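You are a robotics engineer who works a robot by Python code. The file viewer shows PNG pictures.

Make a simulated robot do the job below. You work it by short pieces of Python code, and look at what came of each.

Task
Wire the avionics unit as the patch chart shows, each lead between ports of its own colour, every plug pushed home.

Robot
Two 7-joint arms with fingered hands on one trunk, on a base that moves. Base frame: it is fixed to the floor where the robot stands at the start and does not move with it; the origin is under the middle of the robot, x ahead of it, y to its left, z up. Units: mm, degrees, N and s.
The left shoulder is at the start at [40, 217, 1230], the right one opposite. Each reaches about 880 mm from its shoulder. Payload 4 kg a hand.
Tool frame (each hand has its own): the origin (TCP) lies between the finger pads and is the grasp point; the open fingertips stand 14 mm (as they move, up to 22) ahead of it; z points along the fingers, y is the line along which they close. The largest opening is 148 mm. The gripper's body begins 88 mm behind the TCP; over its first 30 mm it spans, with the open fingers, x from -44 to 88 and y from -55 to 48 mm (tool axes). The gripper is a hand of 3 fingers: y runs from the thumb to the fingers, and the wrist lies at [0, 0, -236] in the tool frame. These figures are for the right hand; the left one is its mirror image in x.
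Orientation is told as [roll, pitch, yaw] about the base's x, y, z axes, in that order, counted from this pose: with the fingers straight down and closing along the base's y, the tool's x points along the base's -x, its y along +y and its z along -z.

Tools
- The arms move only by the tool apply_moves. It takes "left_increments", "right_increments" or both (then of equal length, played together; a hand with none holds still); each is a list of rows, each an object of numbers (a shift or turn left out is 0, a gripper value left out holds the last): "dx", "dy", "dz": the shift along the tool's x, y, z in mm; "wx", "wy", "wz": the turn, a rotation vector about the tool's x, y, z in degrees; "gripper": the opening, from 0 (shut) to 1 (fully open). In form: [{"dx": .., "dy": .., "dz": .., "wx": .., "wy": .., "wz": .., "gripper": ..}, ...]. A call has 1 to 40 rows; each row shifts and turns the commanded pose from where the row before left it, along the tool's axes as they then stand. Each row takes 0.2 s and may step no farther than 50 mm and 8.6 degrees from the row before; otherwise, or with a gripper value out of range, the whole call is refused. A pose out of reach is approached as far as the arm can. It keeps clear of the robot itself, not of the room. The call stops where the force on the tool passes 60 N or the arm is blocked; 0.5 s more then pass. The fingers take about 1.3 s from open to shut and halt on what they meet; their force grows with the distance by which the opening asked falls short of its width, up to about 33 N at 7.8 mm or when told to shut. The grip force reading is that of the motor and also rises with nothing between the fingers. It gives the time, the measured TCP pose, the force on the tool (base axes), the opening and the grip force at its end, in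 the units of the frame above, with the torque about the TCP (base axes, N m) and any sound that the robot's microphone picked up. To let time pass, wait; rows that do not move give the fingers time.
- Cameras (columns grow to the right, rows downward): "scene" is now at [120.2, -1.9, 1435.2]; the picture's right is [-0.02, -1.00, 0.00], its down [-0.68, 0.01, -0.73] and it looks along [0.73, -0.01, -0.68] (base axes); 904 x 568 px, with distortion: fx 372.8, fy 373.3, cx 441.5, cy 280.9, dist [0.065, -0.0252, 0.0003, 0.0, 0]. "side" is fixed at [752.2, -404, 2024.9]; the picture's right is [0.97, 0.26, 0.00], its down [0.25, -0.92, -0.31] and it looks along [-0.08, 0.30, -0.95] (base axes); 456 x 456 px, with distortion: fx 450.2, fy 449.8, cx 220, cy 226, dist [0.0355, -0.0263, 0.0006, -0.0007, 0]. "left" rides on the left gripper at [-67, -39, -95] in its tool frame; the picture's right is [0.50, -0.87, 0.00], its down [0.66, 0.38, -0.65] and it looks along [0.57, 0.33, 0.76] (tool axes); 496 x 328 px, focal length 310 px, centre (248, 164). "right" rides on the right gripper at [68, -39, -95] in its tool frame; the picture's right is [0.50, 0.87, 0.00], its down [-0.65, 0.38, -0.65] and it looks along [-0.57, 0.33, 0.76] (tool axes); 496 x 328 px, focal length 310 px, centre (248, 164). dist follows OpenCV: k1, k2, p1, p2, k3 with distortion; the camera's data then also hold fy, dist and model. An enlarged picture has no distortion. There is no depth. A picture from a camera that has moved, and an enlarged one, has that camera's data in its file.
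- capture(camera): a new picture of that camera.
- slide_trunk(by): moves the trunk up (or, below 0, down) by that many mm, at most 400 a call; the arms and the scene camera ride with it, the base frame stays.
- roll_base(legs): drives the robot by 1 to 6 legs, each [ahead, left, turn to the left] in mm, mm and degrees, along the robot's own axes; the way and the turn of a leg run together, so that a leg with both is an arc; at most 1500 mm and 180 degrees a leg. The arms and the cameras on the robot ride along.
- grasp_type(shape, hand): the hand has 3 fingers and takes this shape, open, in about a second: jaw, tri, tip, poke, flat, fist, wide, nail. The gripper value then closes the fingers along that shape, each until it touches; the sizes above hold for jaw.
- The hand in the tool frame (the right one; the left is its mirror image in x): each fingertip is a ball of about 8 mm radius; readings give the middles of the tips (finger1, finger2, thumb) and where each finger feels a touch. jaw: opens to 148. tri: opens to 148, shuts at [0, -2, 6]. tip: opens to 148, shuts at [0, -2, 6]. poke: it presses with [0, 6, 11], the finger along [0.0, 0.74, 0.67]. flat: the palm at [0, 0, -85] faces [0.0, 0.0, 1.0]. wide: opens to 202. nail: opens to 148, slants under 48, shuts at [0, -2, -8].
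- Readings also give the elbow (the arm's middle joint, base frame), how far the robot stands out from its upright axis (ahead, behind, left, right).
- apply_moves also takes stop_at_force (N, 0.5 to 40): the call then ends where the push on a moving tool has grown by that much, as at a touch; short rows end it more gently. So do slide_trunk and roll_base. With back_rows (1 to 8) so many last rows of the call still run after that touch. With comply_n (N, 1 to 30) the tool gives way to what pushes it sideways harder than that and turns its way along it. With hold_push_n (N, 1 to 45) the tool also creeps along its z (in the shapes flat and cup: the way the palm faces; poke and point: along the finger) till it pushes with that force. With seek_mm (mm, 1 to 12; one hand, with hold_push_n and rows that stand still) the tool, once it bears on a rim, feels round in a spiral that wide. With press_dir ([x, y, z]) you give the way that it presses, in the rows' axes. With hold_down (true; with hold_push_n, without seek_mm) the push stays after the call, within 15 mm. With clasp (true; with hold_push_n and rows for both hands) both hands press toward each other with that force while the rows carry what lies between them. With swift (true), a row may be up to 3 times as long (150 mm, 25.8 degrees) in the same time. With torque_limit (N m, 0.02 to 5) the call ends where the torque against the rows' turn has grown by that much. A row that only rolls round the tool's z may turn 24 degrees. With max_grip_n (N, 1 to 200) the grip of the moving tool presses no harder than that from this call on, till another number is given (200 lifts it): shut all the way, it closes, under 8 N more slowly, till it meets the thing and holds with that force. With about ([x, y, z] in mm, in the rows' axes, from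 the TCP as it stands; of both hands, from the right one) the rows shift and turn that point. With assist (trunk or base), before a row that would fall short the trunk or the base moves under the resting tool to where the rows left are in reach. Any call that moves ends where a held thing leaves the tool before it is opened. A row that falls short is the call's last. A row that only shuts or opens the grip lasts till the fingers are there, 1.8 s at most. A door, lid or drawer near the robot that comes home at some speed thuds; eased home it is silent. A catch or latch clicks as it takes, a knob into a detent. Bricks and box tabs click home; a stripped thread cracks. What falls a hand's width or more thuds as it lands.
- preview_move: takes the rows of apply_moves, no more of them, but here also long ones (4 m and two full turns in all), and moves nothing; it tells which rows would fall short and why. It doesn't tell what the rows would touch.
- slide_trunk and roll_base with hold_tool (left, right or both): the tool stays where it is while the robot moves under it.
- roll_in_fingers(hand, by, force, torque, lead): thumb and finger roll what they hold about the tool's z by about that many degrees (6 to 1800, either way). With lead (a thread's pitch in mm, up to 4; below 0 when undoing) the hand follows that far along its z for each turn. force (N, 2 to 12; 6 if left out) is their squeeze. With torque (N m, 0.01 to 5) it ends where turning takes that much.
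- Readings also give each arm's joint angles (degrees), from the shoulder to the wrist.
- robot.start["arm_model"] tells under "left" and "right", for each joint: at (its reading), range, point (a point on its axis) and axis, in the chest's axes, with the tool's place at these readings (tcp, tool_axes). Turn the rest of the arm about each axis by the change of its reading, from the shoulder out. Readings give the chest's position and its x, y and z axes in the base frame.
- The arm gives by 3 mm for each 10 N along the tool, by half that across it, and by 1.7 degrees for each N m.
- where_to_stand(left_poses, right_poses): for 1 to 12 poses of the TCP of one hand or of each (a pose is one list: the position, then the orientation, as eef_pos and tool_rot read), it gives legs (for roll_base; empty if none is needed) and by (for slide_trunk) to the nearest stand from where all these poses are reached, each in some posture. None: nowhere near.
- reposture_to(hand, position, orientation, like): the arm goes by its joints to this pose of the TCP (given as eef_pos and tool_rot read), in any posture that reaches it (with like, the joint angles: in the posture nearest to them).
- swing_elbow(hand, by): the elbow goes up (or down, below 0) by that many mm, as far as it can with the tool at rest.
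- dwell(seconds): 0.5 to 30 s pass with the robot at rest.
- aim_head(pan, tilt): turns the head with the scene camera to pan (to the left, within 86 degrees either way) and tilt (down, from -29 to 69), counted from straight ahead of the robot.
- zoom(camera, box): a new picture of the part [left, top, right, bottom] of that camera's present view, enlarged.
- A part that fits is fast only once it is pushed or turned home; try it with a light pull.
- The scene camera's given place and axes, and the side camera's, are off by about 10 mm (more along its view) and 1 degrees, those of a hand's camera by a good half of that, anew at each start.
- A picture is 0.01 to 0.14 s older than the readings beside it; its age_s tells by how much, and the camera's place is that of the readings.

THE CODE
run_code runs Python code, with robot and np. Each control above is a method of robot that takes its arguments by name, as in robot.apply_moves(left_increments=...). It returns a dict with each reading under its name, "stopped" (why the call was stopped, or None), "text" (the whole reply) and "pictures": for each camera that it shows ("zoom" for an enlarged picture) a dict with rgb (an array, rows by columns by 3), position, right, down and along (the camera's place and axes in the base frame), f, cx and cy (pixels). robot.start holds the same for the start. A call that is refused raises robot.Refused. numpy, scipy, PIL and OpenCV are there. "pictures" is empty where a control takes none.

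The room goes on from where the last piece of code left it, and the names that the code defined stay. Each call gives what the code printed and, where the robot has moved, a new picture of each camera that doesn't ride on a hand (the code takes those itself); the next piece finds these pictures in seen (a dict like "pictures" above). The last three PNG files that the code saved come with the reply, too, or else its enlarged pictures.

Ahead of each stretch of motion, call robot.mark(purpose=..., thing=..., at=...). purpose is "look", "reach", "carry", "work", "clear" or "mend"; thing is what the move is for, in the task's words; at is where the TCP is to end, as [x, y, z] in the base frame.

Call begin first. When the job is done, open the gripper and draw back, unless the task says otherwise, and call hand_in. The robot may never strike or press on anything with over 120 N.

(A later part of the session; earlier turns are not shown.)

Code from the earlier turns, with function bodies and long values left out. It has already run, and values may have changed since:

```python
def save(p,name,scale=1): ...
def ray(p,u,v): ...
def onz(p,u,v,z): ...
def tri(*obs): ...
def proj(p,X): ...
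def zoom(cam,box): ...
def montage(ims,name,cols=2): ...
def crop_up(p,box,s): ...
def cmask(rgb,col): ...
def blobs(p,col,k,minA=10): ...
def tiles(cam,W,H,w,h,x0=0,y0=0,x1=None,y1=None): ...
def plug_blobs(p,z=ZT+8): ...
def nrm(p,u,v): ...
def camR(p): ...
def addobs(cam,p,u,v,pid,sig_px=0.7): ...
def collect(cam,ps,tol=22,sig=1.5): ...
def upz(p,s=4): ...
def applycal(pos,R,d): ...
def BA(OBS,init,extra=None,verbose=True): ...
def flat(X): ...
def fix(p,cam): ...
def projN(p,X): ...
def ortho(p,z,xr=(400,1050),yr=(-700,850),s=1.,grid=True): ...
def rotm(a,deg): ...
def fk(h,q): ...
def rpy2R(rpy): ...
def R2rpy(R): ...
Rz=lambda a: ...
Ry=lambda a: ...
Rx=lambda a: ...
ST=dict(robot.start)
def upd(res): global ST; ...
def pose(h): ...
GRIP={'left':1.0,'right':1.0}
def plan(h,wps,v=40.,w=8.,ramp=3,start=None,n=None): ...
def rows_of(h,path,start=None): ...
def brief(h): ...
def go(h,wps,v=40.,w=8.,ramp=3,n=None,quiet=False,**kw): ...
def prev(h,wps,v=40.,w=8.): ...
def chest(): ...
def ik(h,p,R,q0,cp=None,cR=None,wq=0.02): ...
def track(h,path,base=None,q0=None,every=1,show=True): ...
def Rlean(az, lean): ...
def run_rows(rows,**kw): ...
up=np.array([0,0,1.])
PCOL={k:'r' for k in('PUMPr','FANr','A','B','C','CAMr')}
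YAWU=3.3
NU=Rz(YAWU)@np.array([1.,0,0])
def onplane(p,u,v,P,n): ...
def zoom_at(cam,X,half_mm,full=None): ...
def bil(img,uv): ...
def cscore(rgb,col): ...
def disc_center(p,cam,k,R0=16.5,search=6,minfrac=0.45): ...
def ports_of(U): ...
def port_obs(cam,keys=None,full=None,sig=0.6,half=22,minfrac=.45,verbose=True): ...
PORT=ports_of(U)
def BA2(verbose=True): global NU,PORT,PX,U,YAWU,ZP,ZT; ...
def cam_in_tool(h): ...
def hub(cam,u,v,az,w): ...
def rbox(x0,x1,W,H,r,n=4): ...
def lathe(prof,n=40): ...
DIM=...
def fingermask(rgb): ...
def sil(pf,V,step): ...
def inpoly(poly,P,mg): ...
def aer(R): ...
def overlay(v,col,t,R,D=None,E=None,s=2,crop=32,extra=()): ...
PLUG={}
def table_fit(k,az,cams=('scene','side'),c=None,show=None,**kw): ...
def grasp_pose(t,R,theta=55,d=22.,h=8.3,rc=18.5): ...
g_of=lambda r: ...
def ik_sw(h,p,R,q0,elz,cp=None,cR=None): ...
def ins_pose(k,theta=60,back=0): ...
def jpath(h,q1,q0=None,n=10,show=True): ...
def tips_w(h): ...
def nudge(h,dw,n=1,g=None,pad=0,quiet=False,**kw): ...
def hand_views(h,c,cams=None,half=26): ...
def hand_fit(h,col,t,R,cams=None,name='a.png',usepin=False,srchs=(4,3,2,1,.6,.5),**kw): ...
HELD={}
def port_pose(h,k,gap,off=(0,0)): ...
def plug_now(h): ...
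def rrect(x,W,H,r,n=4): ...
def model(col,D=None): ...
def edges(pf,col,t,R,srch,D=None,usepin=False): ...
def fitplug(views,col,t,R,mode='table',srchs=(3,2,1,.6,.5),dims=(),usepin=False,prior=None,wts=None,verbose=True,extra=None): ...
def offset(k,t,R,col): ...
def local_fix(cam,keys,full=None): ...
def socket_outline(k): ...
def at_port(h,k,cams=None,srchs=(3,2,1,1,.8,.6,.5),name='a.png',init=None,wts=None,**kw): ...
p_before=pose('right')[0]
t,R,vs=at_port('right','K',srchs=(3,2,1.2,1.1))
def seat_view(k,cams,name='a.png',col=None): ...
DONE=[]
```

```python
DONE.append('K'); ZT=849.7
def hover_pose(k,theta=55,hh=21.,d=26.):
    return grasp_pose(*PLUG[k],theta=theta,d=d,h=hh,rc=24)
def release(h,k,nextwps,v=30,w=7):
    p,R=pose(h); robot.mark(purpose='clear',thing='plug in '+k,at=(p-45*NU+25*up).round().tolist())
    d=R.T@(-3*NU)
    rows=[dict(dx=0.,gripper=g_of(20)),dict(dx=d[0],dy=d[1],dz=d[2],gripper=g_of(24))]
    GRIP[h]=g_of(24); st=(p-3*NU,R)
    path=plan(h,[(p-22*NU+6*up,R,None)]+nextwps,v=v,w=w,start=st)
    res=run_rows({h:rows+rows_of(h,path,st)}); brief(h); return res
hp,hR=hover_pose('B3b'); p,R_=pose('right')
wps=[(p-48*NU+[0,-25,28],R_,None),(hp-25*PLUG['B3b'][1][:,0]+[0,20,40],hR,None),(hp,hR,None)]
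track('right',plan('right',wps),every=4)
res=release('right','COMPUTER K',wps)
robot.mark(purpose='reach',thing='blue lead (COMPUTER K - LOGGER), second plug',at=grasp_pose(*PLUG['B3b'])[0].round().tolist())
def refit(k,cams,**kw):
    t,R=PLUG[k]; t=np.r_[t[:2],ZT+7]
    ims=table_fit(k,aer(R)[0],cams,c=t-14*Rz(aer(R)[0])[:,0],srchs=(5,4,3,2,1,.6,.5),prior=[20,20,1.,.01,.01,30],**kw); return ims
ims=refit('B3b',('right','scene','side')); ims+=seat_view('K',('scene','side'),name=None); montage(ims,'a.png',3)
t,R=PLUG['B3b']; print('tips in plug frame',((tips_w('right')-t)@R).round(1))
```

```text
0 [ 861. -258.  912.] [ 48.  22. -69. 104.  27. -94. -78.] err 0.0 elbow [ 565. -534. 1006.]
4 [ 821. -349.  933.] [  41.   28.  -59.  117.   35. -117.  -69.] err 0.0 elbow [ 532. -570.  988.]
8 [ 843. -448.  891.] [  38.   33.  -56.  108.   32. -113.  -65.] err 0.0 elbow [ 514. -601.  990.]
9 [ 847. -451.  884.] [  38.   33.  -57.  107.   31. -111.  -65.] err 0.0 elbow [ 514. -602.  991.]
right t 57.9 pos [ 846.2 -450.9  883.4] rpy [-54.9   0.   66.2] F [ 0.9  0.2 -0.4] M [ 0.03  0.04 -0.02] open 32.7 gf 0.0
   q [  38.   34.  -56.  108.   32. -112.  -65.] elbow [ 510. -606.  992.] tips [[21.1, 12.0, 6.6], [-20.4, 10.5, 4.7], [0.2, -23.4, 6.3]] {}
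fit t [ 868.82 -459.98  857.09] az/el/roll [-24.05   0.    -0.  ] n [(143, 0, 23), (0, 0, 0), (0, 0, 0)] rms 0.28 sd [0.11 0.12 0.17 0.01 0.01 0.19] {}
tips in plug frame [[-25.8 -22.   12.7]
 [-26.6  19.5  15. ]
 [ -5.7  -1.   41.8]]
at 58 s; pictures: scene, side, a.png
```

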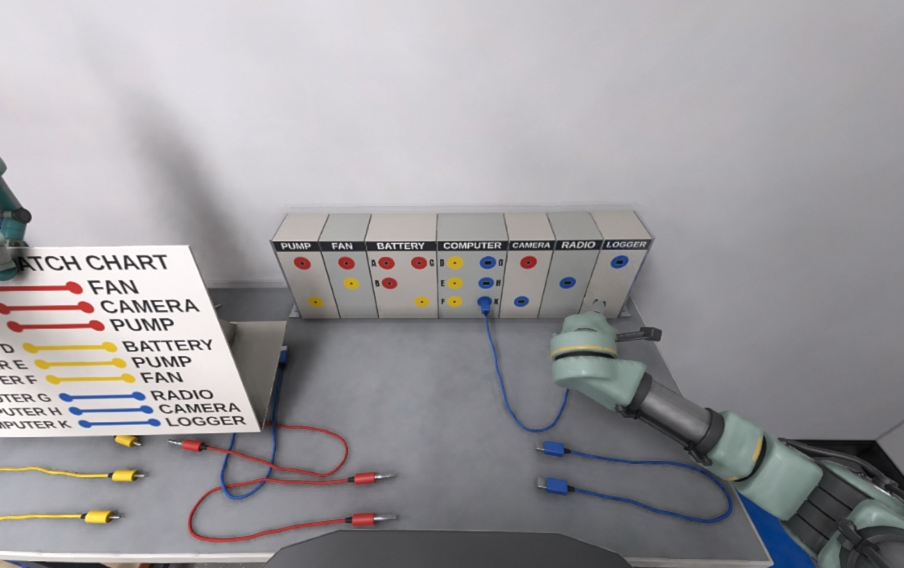

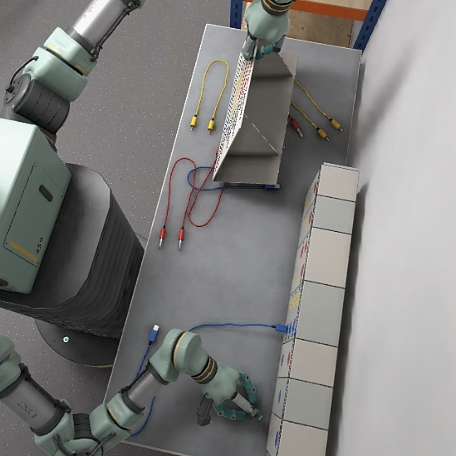

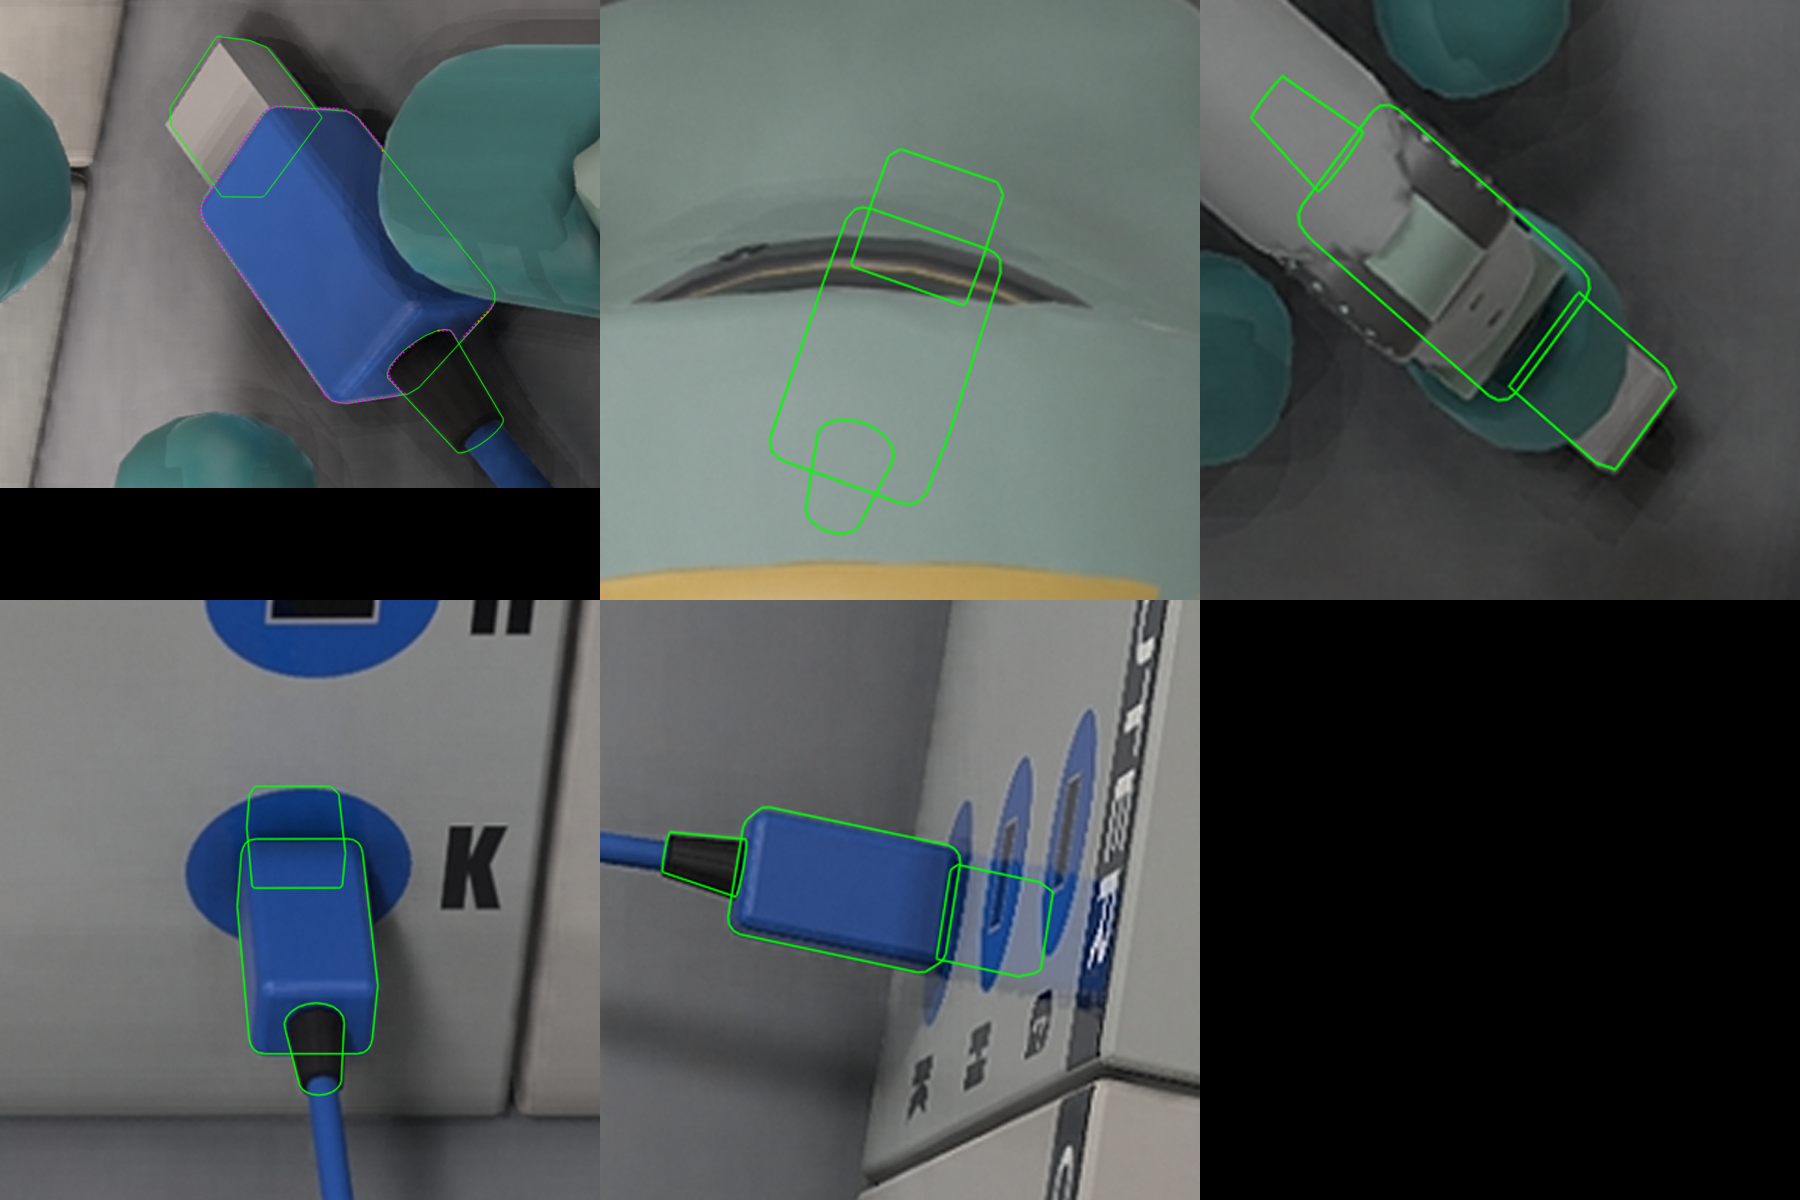

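```python
def pinch(h,k,theta=55,d=23.3,hh=6.6,grip=28,lat=0.):
    t,R=PLUG[k]; gp,gR=grasp_pose(t,R,theta=theta,d=d,h=hh,rc=24); gp=gp+lat*R[:,1]
    p,R_=pose(h)
    res=go(h,[(gp+[0,0,0.45*(p-gp)[2]],gR,None),(gp,gR,None)],v=7,w=3,ramp=2,quiet=True)
    tp=(tips_w(h)-t)@R; print('before closing: tips',tp.round(1).tolist(),'F',ST[h+'_wrist_force'],ST.get(h+'_touch'))
    err=gp-pose(h)[0]; err[2]=np.clip(err[2],-2.5,1); e=pose(h)[1].T@err; print('err',err.round(1))
    rows=([dict(dx=e[0],dy=e[1],dz=e[2])] if np.linalg.norm(err)>1.2 else [])+[dict(gripper=0.),dict(dx=0.)]
    res=run_rows({h:rows},max_grip_n=grip); brief(h)
    p,Rt=pose(h); HELD[h]=(k[0].lower(),Rt.T@(t+[0,0,3.]-p),Rt.T@R)
pinch('right','B3b')
t,R=hand_fit('right','b',*plug_now('right'),cams=('right','side'),usepin=True,srchs=(4,3,2,1,1,.8,.6,.5))
```

```text
before closing: tips [[-22.6, -19.1, 0.6], [-23.1, 22.4, 2.9], [-2.5, 1.7, 29.8]] F [0.1, 0.3, -0.5] [[24.1, 18.7, 11.2], None, None]
err [-1.1 -1.7 -1.7]
right t 61.4 pos [ 849.1 -452.1  868.6] rpy [-55.    0.   65.6] F [-0.3 -0.9  1.5] M [ 0.   -0.05  0.03] open 9.7 gf 27.9
   q [  38.   33.  -58.  105.   29. -109.  -64.] elbow [ 510. -604.  989.] tips [[13.0, 6.2, 3.7], [-12.2, 5.7, 3.7], [0.1, -1.0, 1.5]] {'right_touch': [[8.6, 5.9, 4.0], [-7.4, 4.9, 4.1], [-0.6, 1.7, 5.2]]}
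fit t [ 866.15 -461.86  855.23] az/el/roll [-25.66  -2.4   -1.8 ] n [(73, 61, 19), (16, 58, 0)] rms 0.39 sd [0.11 0.12 0.17 0.72 0.33 0.29] {}
tips in plug frame [[-20.1, -11.8, 5.0], [-20.4, 13.4, 6.2], [-18.3, 1.0, 12.6]] theta 57.4
at 61 s; pictures: scene, side, a.png
```

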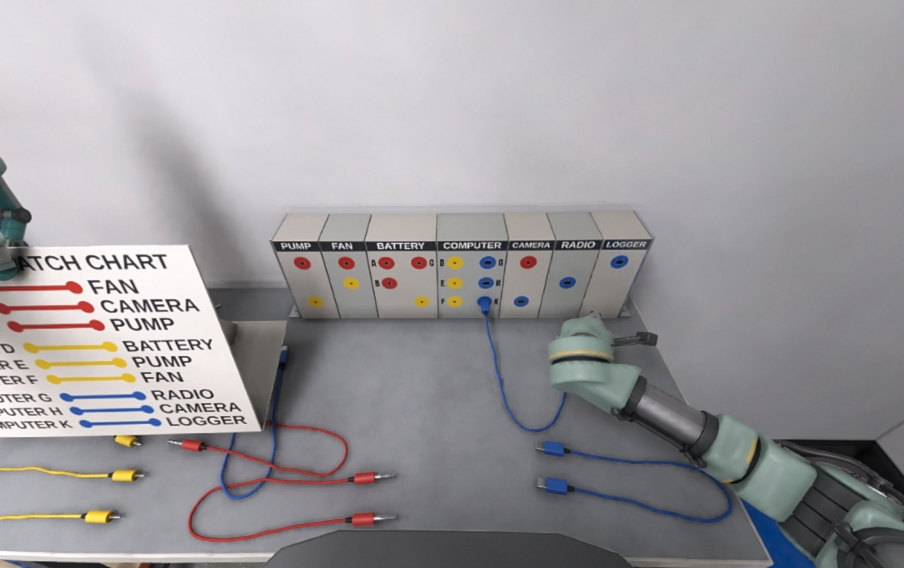

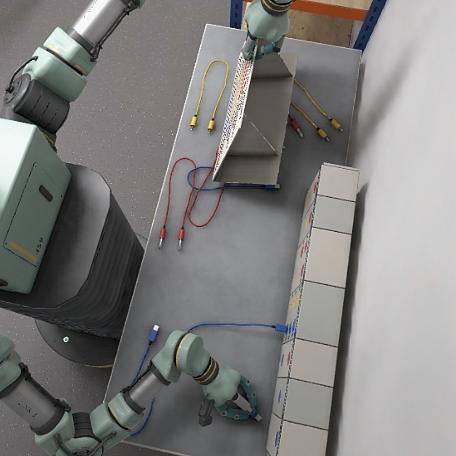

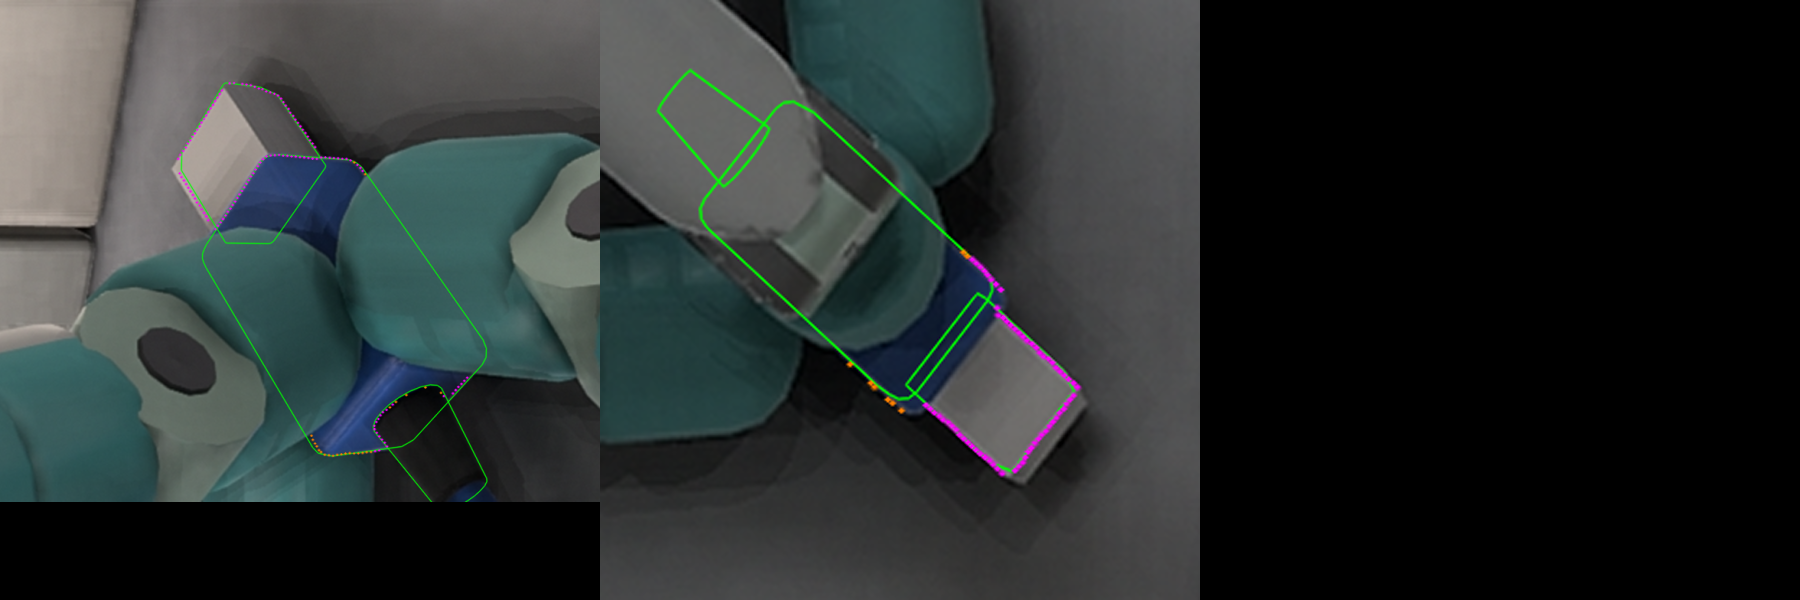

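```python
p,R_=pose('right'); robot.mark(purpose='carry',thing='blue lead plug to LOGGER',at=port_pose('right','LOG',-13)[0].round().tolist())
res=go('right',[(p+12*up-3*NU,R_,None)],v=8,ramp=2)
print(ST['right_touch'])
t,R=hand_fit('right','b',*plug_now('right'),cams=('right',),usepin=True,srchs=(3,2,1,1,.8,.6,.5))
```

```text
right t 62.4 pos [ 846.8 -453.8  881.5] rpy [-54.9   0.1  65.8] F [0.  0.3 0.3] M [ 0.    0.02 -0.01] open 9.3 gf 28.5
   q [  38.   34.  -56.  108.   31. -112.  -64.] elbow [ 512. -607.  988.] tips [[13.0, 6.8, 3.8], [-11.5, 5.4, 3.9], [0.1, -1.0, 1.5]] {'right_touch': [[9.2, 5.5, 3.0], [-7.5, 6.5, 4.2], [0.0, 2.9, 5.1]]}
[[9.2, 5.5, 3.0], [-7.5, 6.5, 4.2], [0.0, 2.9, 5.1]]
fit t [ 862.76 -462.09  866.24] az/el/roll [-25.88  -4.12  -1.9 ] n [(72, 54, 15)] rms 0.38 sd [0.2  0.21 0.29 0.75 0.35 0.32] {}
tips in plug frame [[-18.9, -12.7, 5.8], [-18.8, 11.7, 7.6], [-17.2, -0.0, 14.0]] theta 59.0
at 62 s; pictures: scene, side, a.png
```

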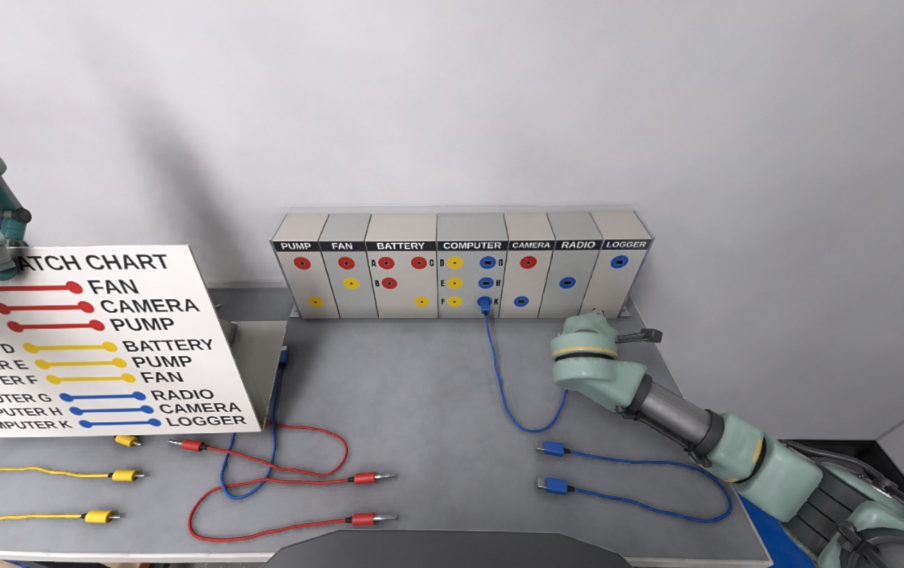

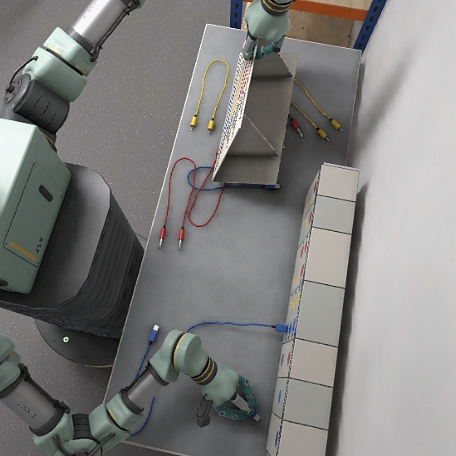

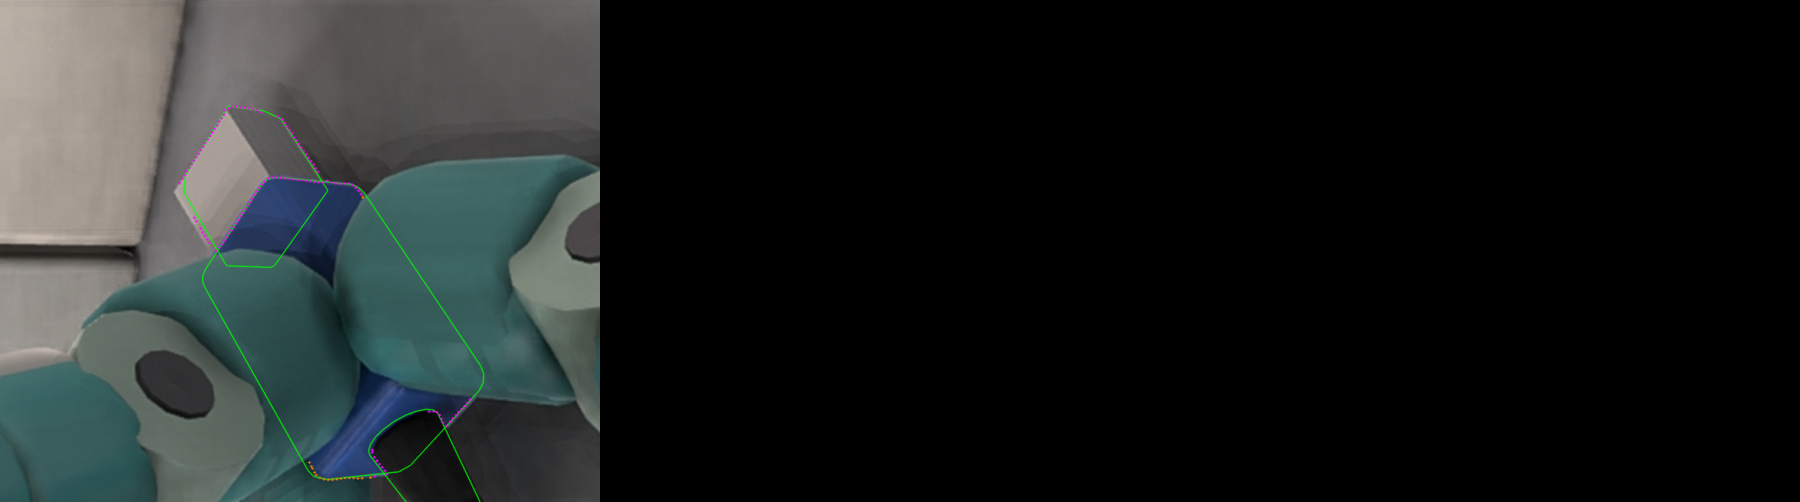

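```python
robot.mark(purpose='mend',thing='blue plug: secure the pinch',at=[848,-453,869])
p,R_=pose('right'); d1=R_.T@(-11*up)
res=run_rows({'right':[dict(dx=d1[0]/2,dy=d1[1]/2,dz=d1[2]/2),dict(dx=d1[0]/2,dy=d1[1]/2,dz=d1[2]/2),dict(dx=0.),dict(gripper=g_of(24)),dict(dx=0.),dict(dx=0.)]}); brief('right')
PLUG['B3b']=(np.r_[t[:2],856.7],Rz(-25))
ims=refit('B3b',('right',)); montage(ims,'a.png',1)
t,R=PLUG['B3b']; print('tips in plug frame',((tips_w('right')-t)@R).round(1))
```

```text
right t 64.9 pos [ 846.  -453.   871.9] rpy [-55.1   0.1  65.6] F [1.2 0.3 5. ] M [-0.02  0.04  0.  ] open 32.9 gf 0.1
   q [  37.   34.  -57.  106.   30. -110.  -64.] elbow [ 507. -609.  987.] tips [[21.4, 11.9, 5.9], [-21.4, 11.8, 6.2], [0.0, -23.5, 5.9]] {'right_touch': [[25.4, 18.6, 11.1], [-24.1, 19.0, 10.5], None]}
fit t [ 862.56 -463.47  857.  ] az/el/roll [-26.96   0.    -0.  ] n [(179, 0, 24)] rms 0.33 sd [0.09 0.09 0.13 0.01 0.01 0.18] {}
tips in plug frame [[-20.5 -19.7   1.8]
 [-22.1  23.1   1.6]
 [ -1.2   2.7  30.8]]
at 65 s; pictures: scene, side, a.png
```

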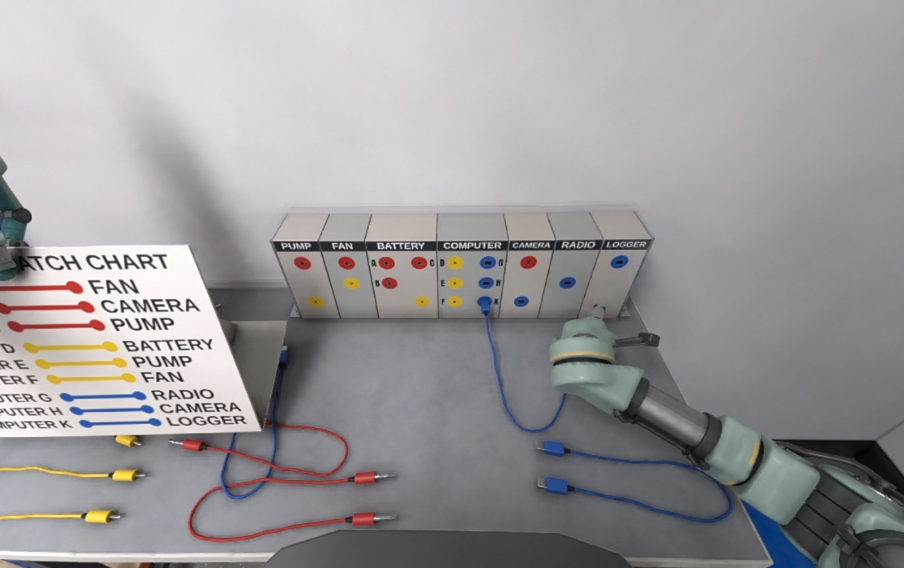

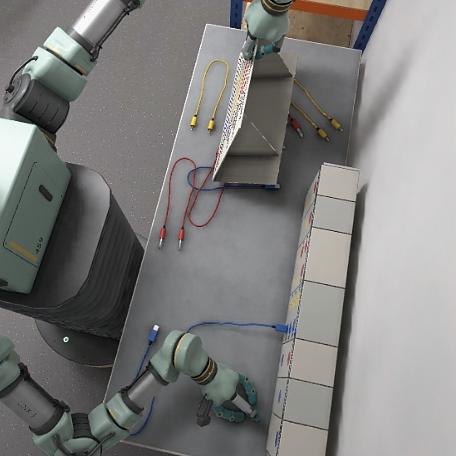

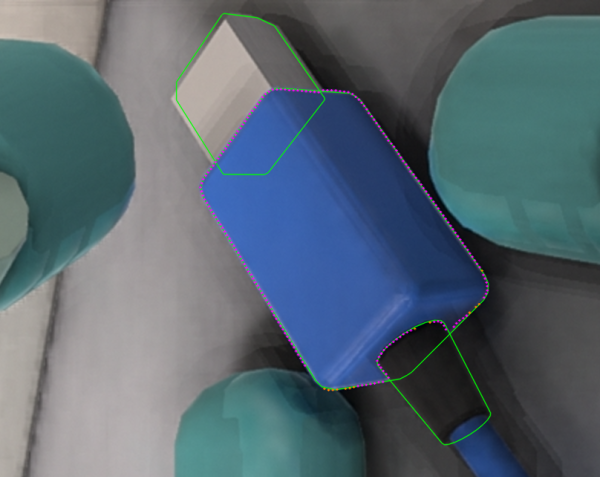

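```python
vclose=[fix(zoom_at('right',t-6*R[:,0],26),'right')]
t_,R2_,D,Es=fitplug(vclose,'b',t,R,mode='table',prior=[3,3,.5,.01,.01,3],srchs=(1,1,1,.8,.6),usepin=True,dims=('PL','PW','PH','C','CK','L','W','H','r'))
montage([overlay(vclose[0],'b',t_,R2_,D,Es[0][0],s=4,crop=24),overlay(vclose[0],'b',t_+1000,R2_,D,None,s=2,crop=0)],'b.png',2)
p,R_=pose('right'); dv=R_.T@(-2.2*R[:,0]-1.7*R[:,1]-0.3*up)
res=run_rows({'right':[dict(dx=dv[0],dy=dv[1],dz=dv[2]),dict(gripper=g_of(13.5)),dict(dx=0.)]},max_grip_n=27); brief('right')
p,Rt=pose('right'); HELD['right']=('b',Rt.T@(t+[0,0,3.]-p),Rt.T@R)
t,R=hand_fit('right','b',*plug_now('right'),cams=('right',),usepin=True,srchs=(4,3,2,1,1,.8,.6,.5))
```

```text
fit t [ 862.69 -463.42  856.93] az/el/roll [-26.84   0.    -0.  ] n [(176, 70, 21)] rms 0.31 sd [0.34 0.33 0.48 0.01 0.01 0.15] {'PL': 12.28, 'PW': 13.13, 'PH': 6.82, 'C': 1.82, 'CK': 0.68, 'L': 28.08, 'W': 16.21, 'H': 14.04, 'r': 2.16}
right t 66.3 pos [ 841.7 -454.1  869.8] rpy [-54.8   0.   65.7] F [0.6 0.  0.7] M [0.   0.01 0.  ] open 18.8 gf 27.2
   q [  37.   34.  -57.  107.   30. -110.  -64.] elbow [ 506. -606.  989.] tips [[12.5, 2.7, 3.4], [-12.0, 3.3, 3.0], [-0.1, -5.4, 0.0]] {'right_touch': [[8.1, 2.5, 3.2], [-7.1, 2.8, 2.9], [0.7, -1.9, 3.4]]}
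fit t [ 863.8  -464.79  858.18] az/el/roll [-26.65  -2.47  -0.91] n [(76, 60, 14)] rms 0.39 sd [0.24 0.23 0.34 0.7  0.36 0.32] {}
tips in plug frame [[-23.1, -12.9, 6.3], [-24.8, 11.6, 6.3], [-22.1, -0.4, 15.1]] theta 57.2
at 66 s; pictures: scene, side, b.png, a.png
```

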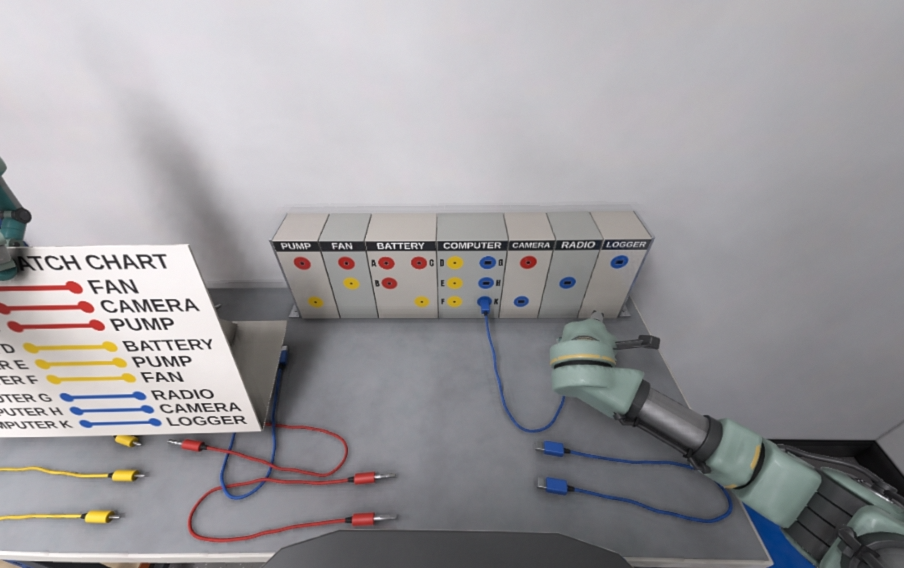

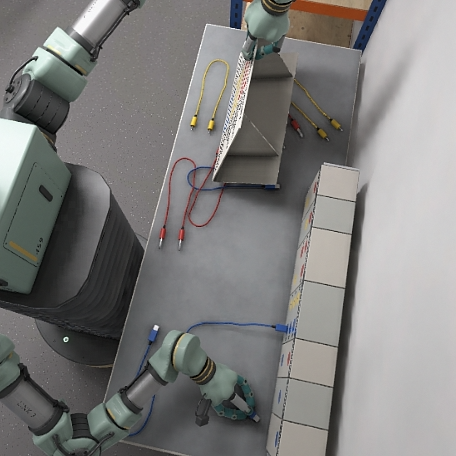

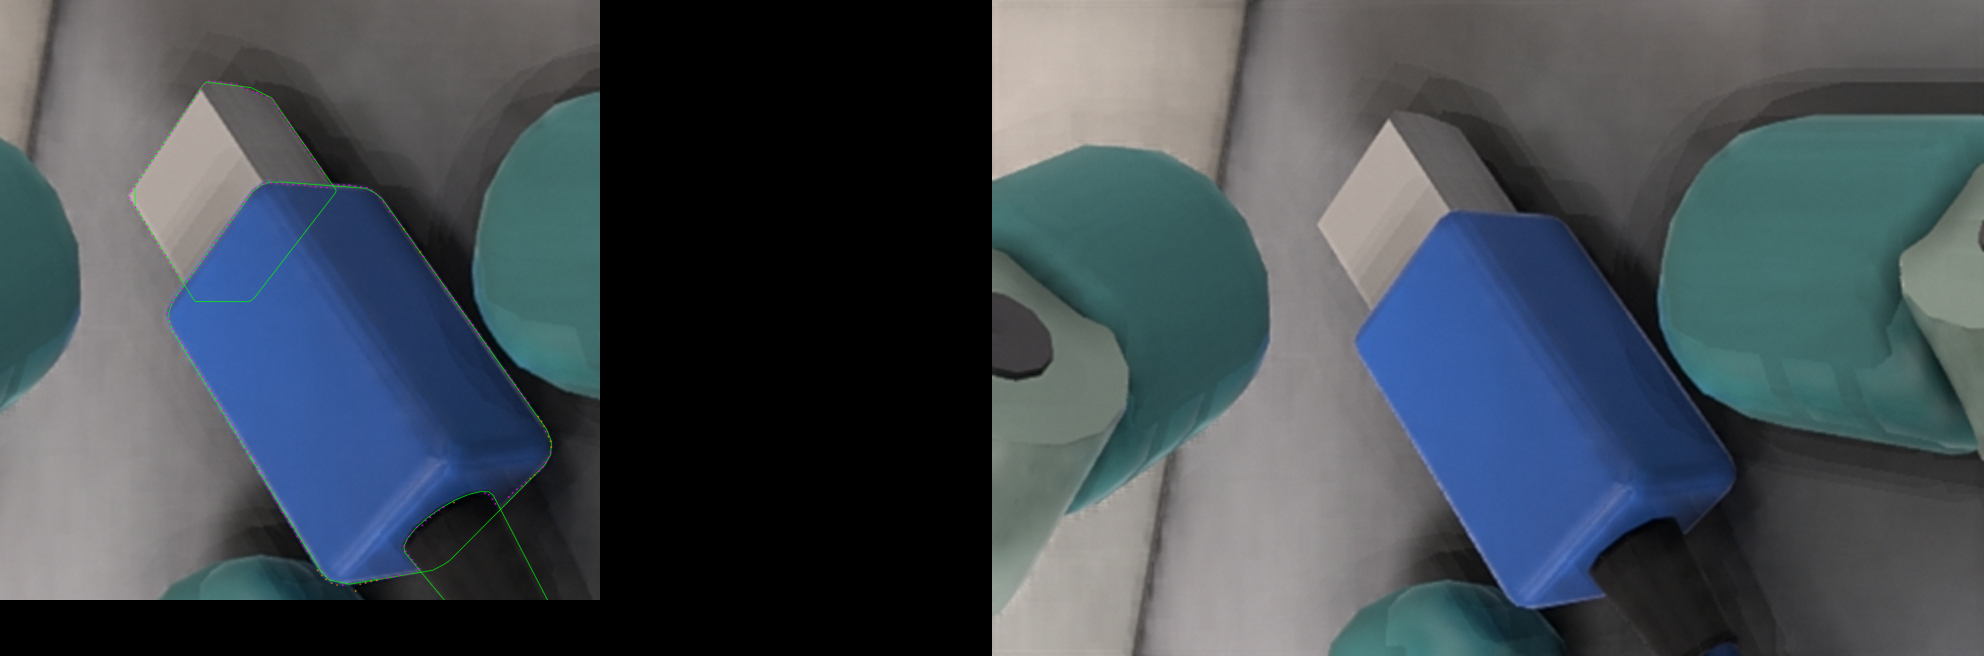

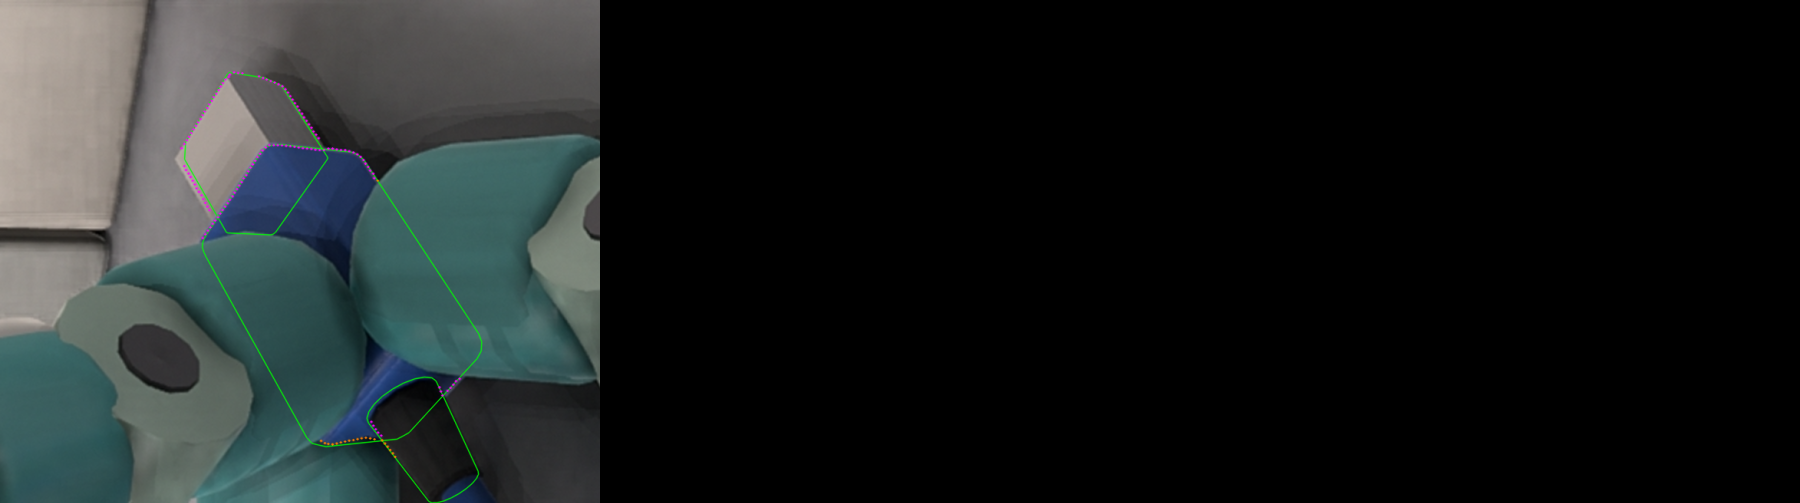

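```python
DIM['b'].update(PW=12.8,PL=12.6,PH=7.,C=1.8,CK=.7,PR=.4)
def touch_extra(h,col):
    p,Rt=pose(h); tc=ST.get(h+'_touch') or [None]*3; tw=tips_w(h)
    T=[None if c is None else p+Rt@np.array(c) for c in tc]
    def ex(t,R):
        r=[]
        for i,c in enumerate(T):
            if c is None: continue
            l=R.T@(c-t)
            if col=='b': r.append((abs(l[1])-7.7)/.8 if i<2 else (l[2]-6.8)/.8)
            else: r.append((np.hypot(l[1],l[2])-6.7)/.8)
        if col=='b': r.append((R.T@((tw[0]+tw[1])/2-t))[1]/.7)
        return np.array(r)*2.5
    return ex
t,R=hand_fit('right','b',t,R,cams=('right',),usepin=True,srchs=(2,1,1,.8,.6,.5),extra=touch_extra('right','b'),name=None)
def carry(h,k,via,gap=22,v=25,w=6):
    robot.mark(purpose='carry',thing={'b':'blue','r':'red','y':'yellow'}[HELD[h][0]]+' lead plug to '+NAME[k],at=port_pose(h,k,-DIM[HELD[h][0]]['PL'])[0].round().tolist())
    pk,Rk=port_pose(h,k,gap); wps=via(pk,Rk)+[(pk,Rk,None)]
    tx=robot.preview_move(**{h+'_increments':rows_of(h,plan(h,wps,2*v,2*w))})['text']
    if 'every row is in reach' not in tx: print(tx); return None
    return go(h,wps,v=v,w=w,ramp=4)
NAME={'PUMPr':'PUMP (red)','PUMPy':'PUMP (yellow)','FANr':'FAN (red)','FANy':'FAN (yellow)','A':'BATTERY A','B':'BATTERY B','C':'BATTERY C','BATy':'BATTERY (yellow)','CAMr':'CAMERA (red)','CAMb':'CAMERA (blue)','RAD':'RADIO','LOG':'LOGGER'}
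NAME.update({k:'COMPUTER '+k for k in 'DEFGHK'})
p,R_=pose('right')
carry('right','LOG',lambda pk,Rk:[(p+25*up-6*NU,R_,None),(pk-12*NU-30*up,Rz(-6)@Rk,None)])
t,R,vs=at_port('right','LOG',extra=touch_extra('right','b'))
```

```text
fit t [ 861.71 -465.09  860.37] az/el/roll [-26.53  -3.02  -0.4 ] n [(56, 65, 14)] rms 0.57 sd [0.17 0.13 0.22 0.7  0.28 0.29] {}
tips in plug frame [[-21.4, -11.6, 4.1], [-23.0, 12.9, 3.9], [-20.4, 1.0, 12.8]] theta 57.8
right t 69.1 pos [ 847.9 -489.1 1007.7] rpy [-57.8  -0.1  96. ] F [-0.2  0.1  0. ] M [0.03 0.   0.  ] open 17.6 gf 26.9
   q [ 49.  60. -57. 122.  44. -74. -98.] elbow [ 474. -732. 1113.] tips [[12.7, 4.5, 3.2], [-12.0, 3.3, 3.0], [0.3, -5.3, 0.9]] {'right_touch': [[9.4, 3.6, 4.4], [-7.1, 3.8, 2.0], [0.4, -0.6, 2.8]]}
right [('LOG', 1.0), ('CAMb', 0.57), ('H', 1.0)] [-0.19 -0.18 -0.41 -0.01  0.   -0.05]
side [('LOG', 0.94), ('CAMr', 0.85), ('G', 0.49), ('H', 0.44)] [-0.01  0.01  0.07  0.01 -0.    0.01]
fit t [ 871.95 -488.04 1000.35] az/el/roll [4.69 0.75 0.05] n [(67, 68, 55), (79, 49, 7)] rms 0.42 sd [0.06 0.06 0.09 0.59 0.24 0.19] {}
tips in plug frame [[-23.4, -11.8, 2.1], [-23.5, 12.9, 3.3], [-20.3, 0.7, 11.6]] theta 57.0
LOG tip (gap,left,up) [19.67  0.54  0.06] yaw/pitch/roll [1.  0.8 0.1]
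at 69 s; pictures: scene, side, a.png
```

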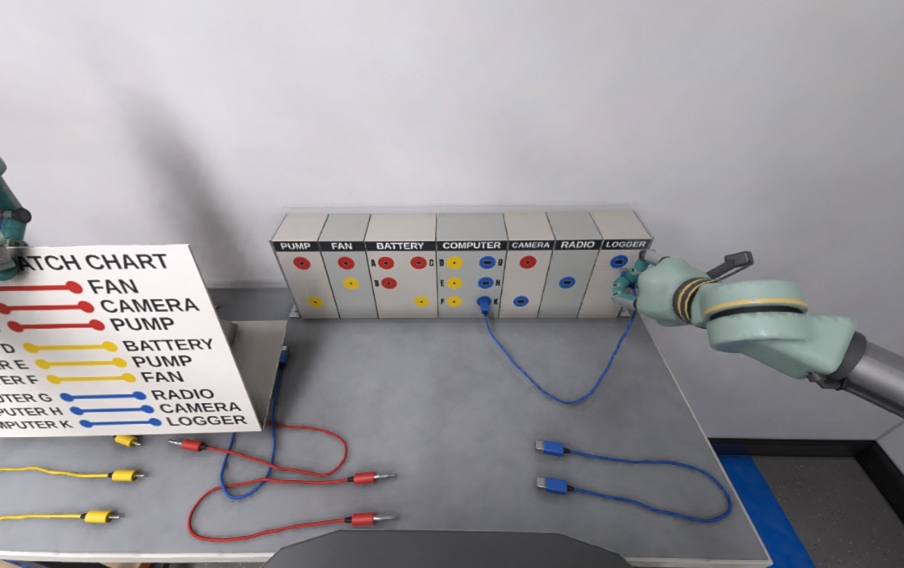

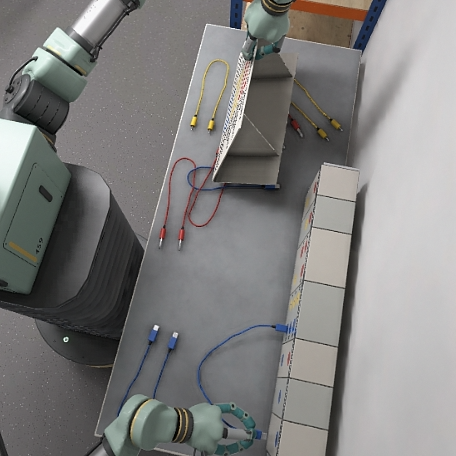

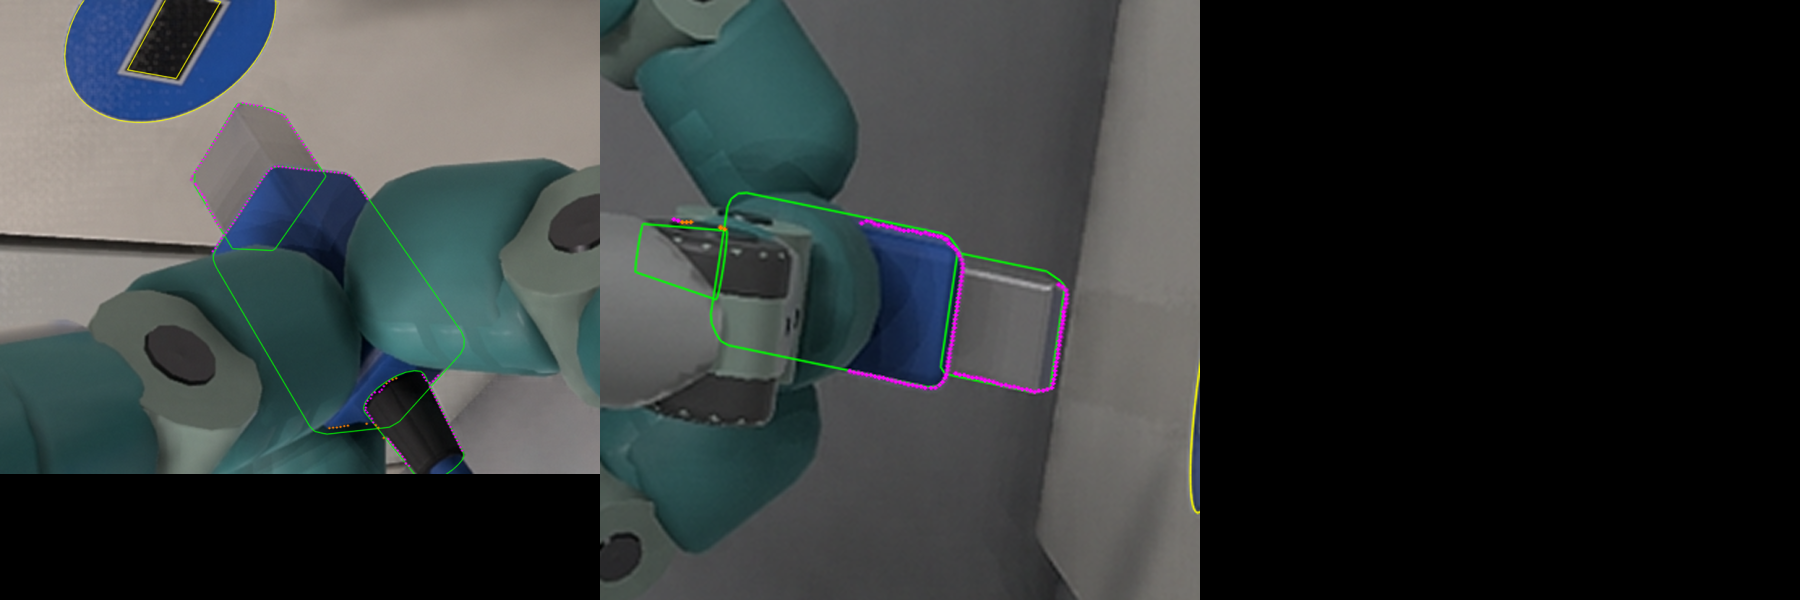

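```python
def near_port(h,k,gap=3,cams=None,**kw):
    pk,Rk=port_pose(h,k,gap); go(h,[(pk,Rk,None)],v=8,w=3,ramp=2,quiet=True)
    return at_port(h,k,cams=cams,srchs=(2,1,1,.8,.6,.5),extra=touch_extra(h,HELD[h][0]),**kw)
t,R,vs=near_port('right','LOG')
```

```text
right [('LOG', 0.79), ('CAMr', 0.5), ('CAMb', 0.43), ('H', 1.0)] [-0.56 -0.77 -0.17  0.04 -0.03  0.01]
side [('LOG', 0.71), ('RAD', 0.33), ('CAMr', 0.85), ('G', 0.47), ('H', 0.43)] [-0.01  0.    0.04  0.01 -0.    0.01]
fit t [ 887.22 -486.58 1000.76] az/el/roll [ 3.18 -0.27  0.14] n [(71, 67, 37), (76, 54, 5)] rms 0.42 sd [0.06 0.06 0.09 0.59 0.25 0.21] {}
tips in plug frame [[-21.5, -12.5, 1.7], [-22.1, 12.1, 2.2], [-17.9, 0.3, 10.7]] theta 57.3
LOG tip (gap,left,up) [4.33 0.68 0.24] yaw/pitch/roll [-0.5 -0.3  0.1]
at 71 s; pictures: scene, side, a.png
```

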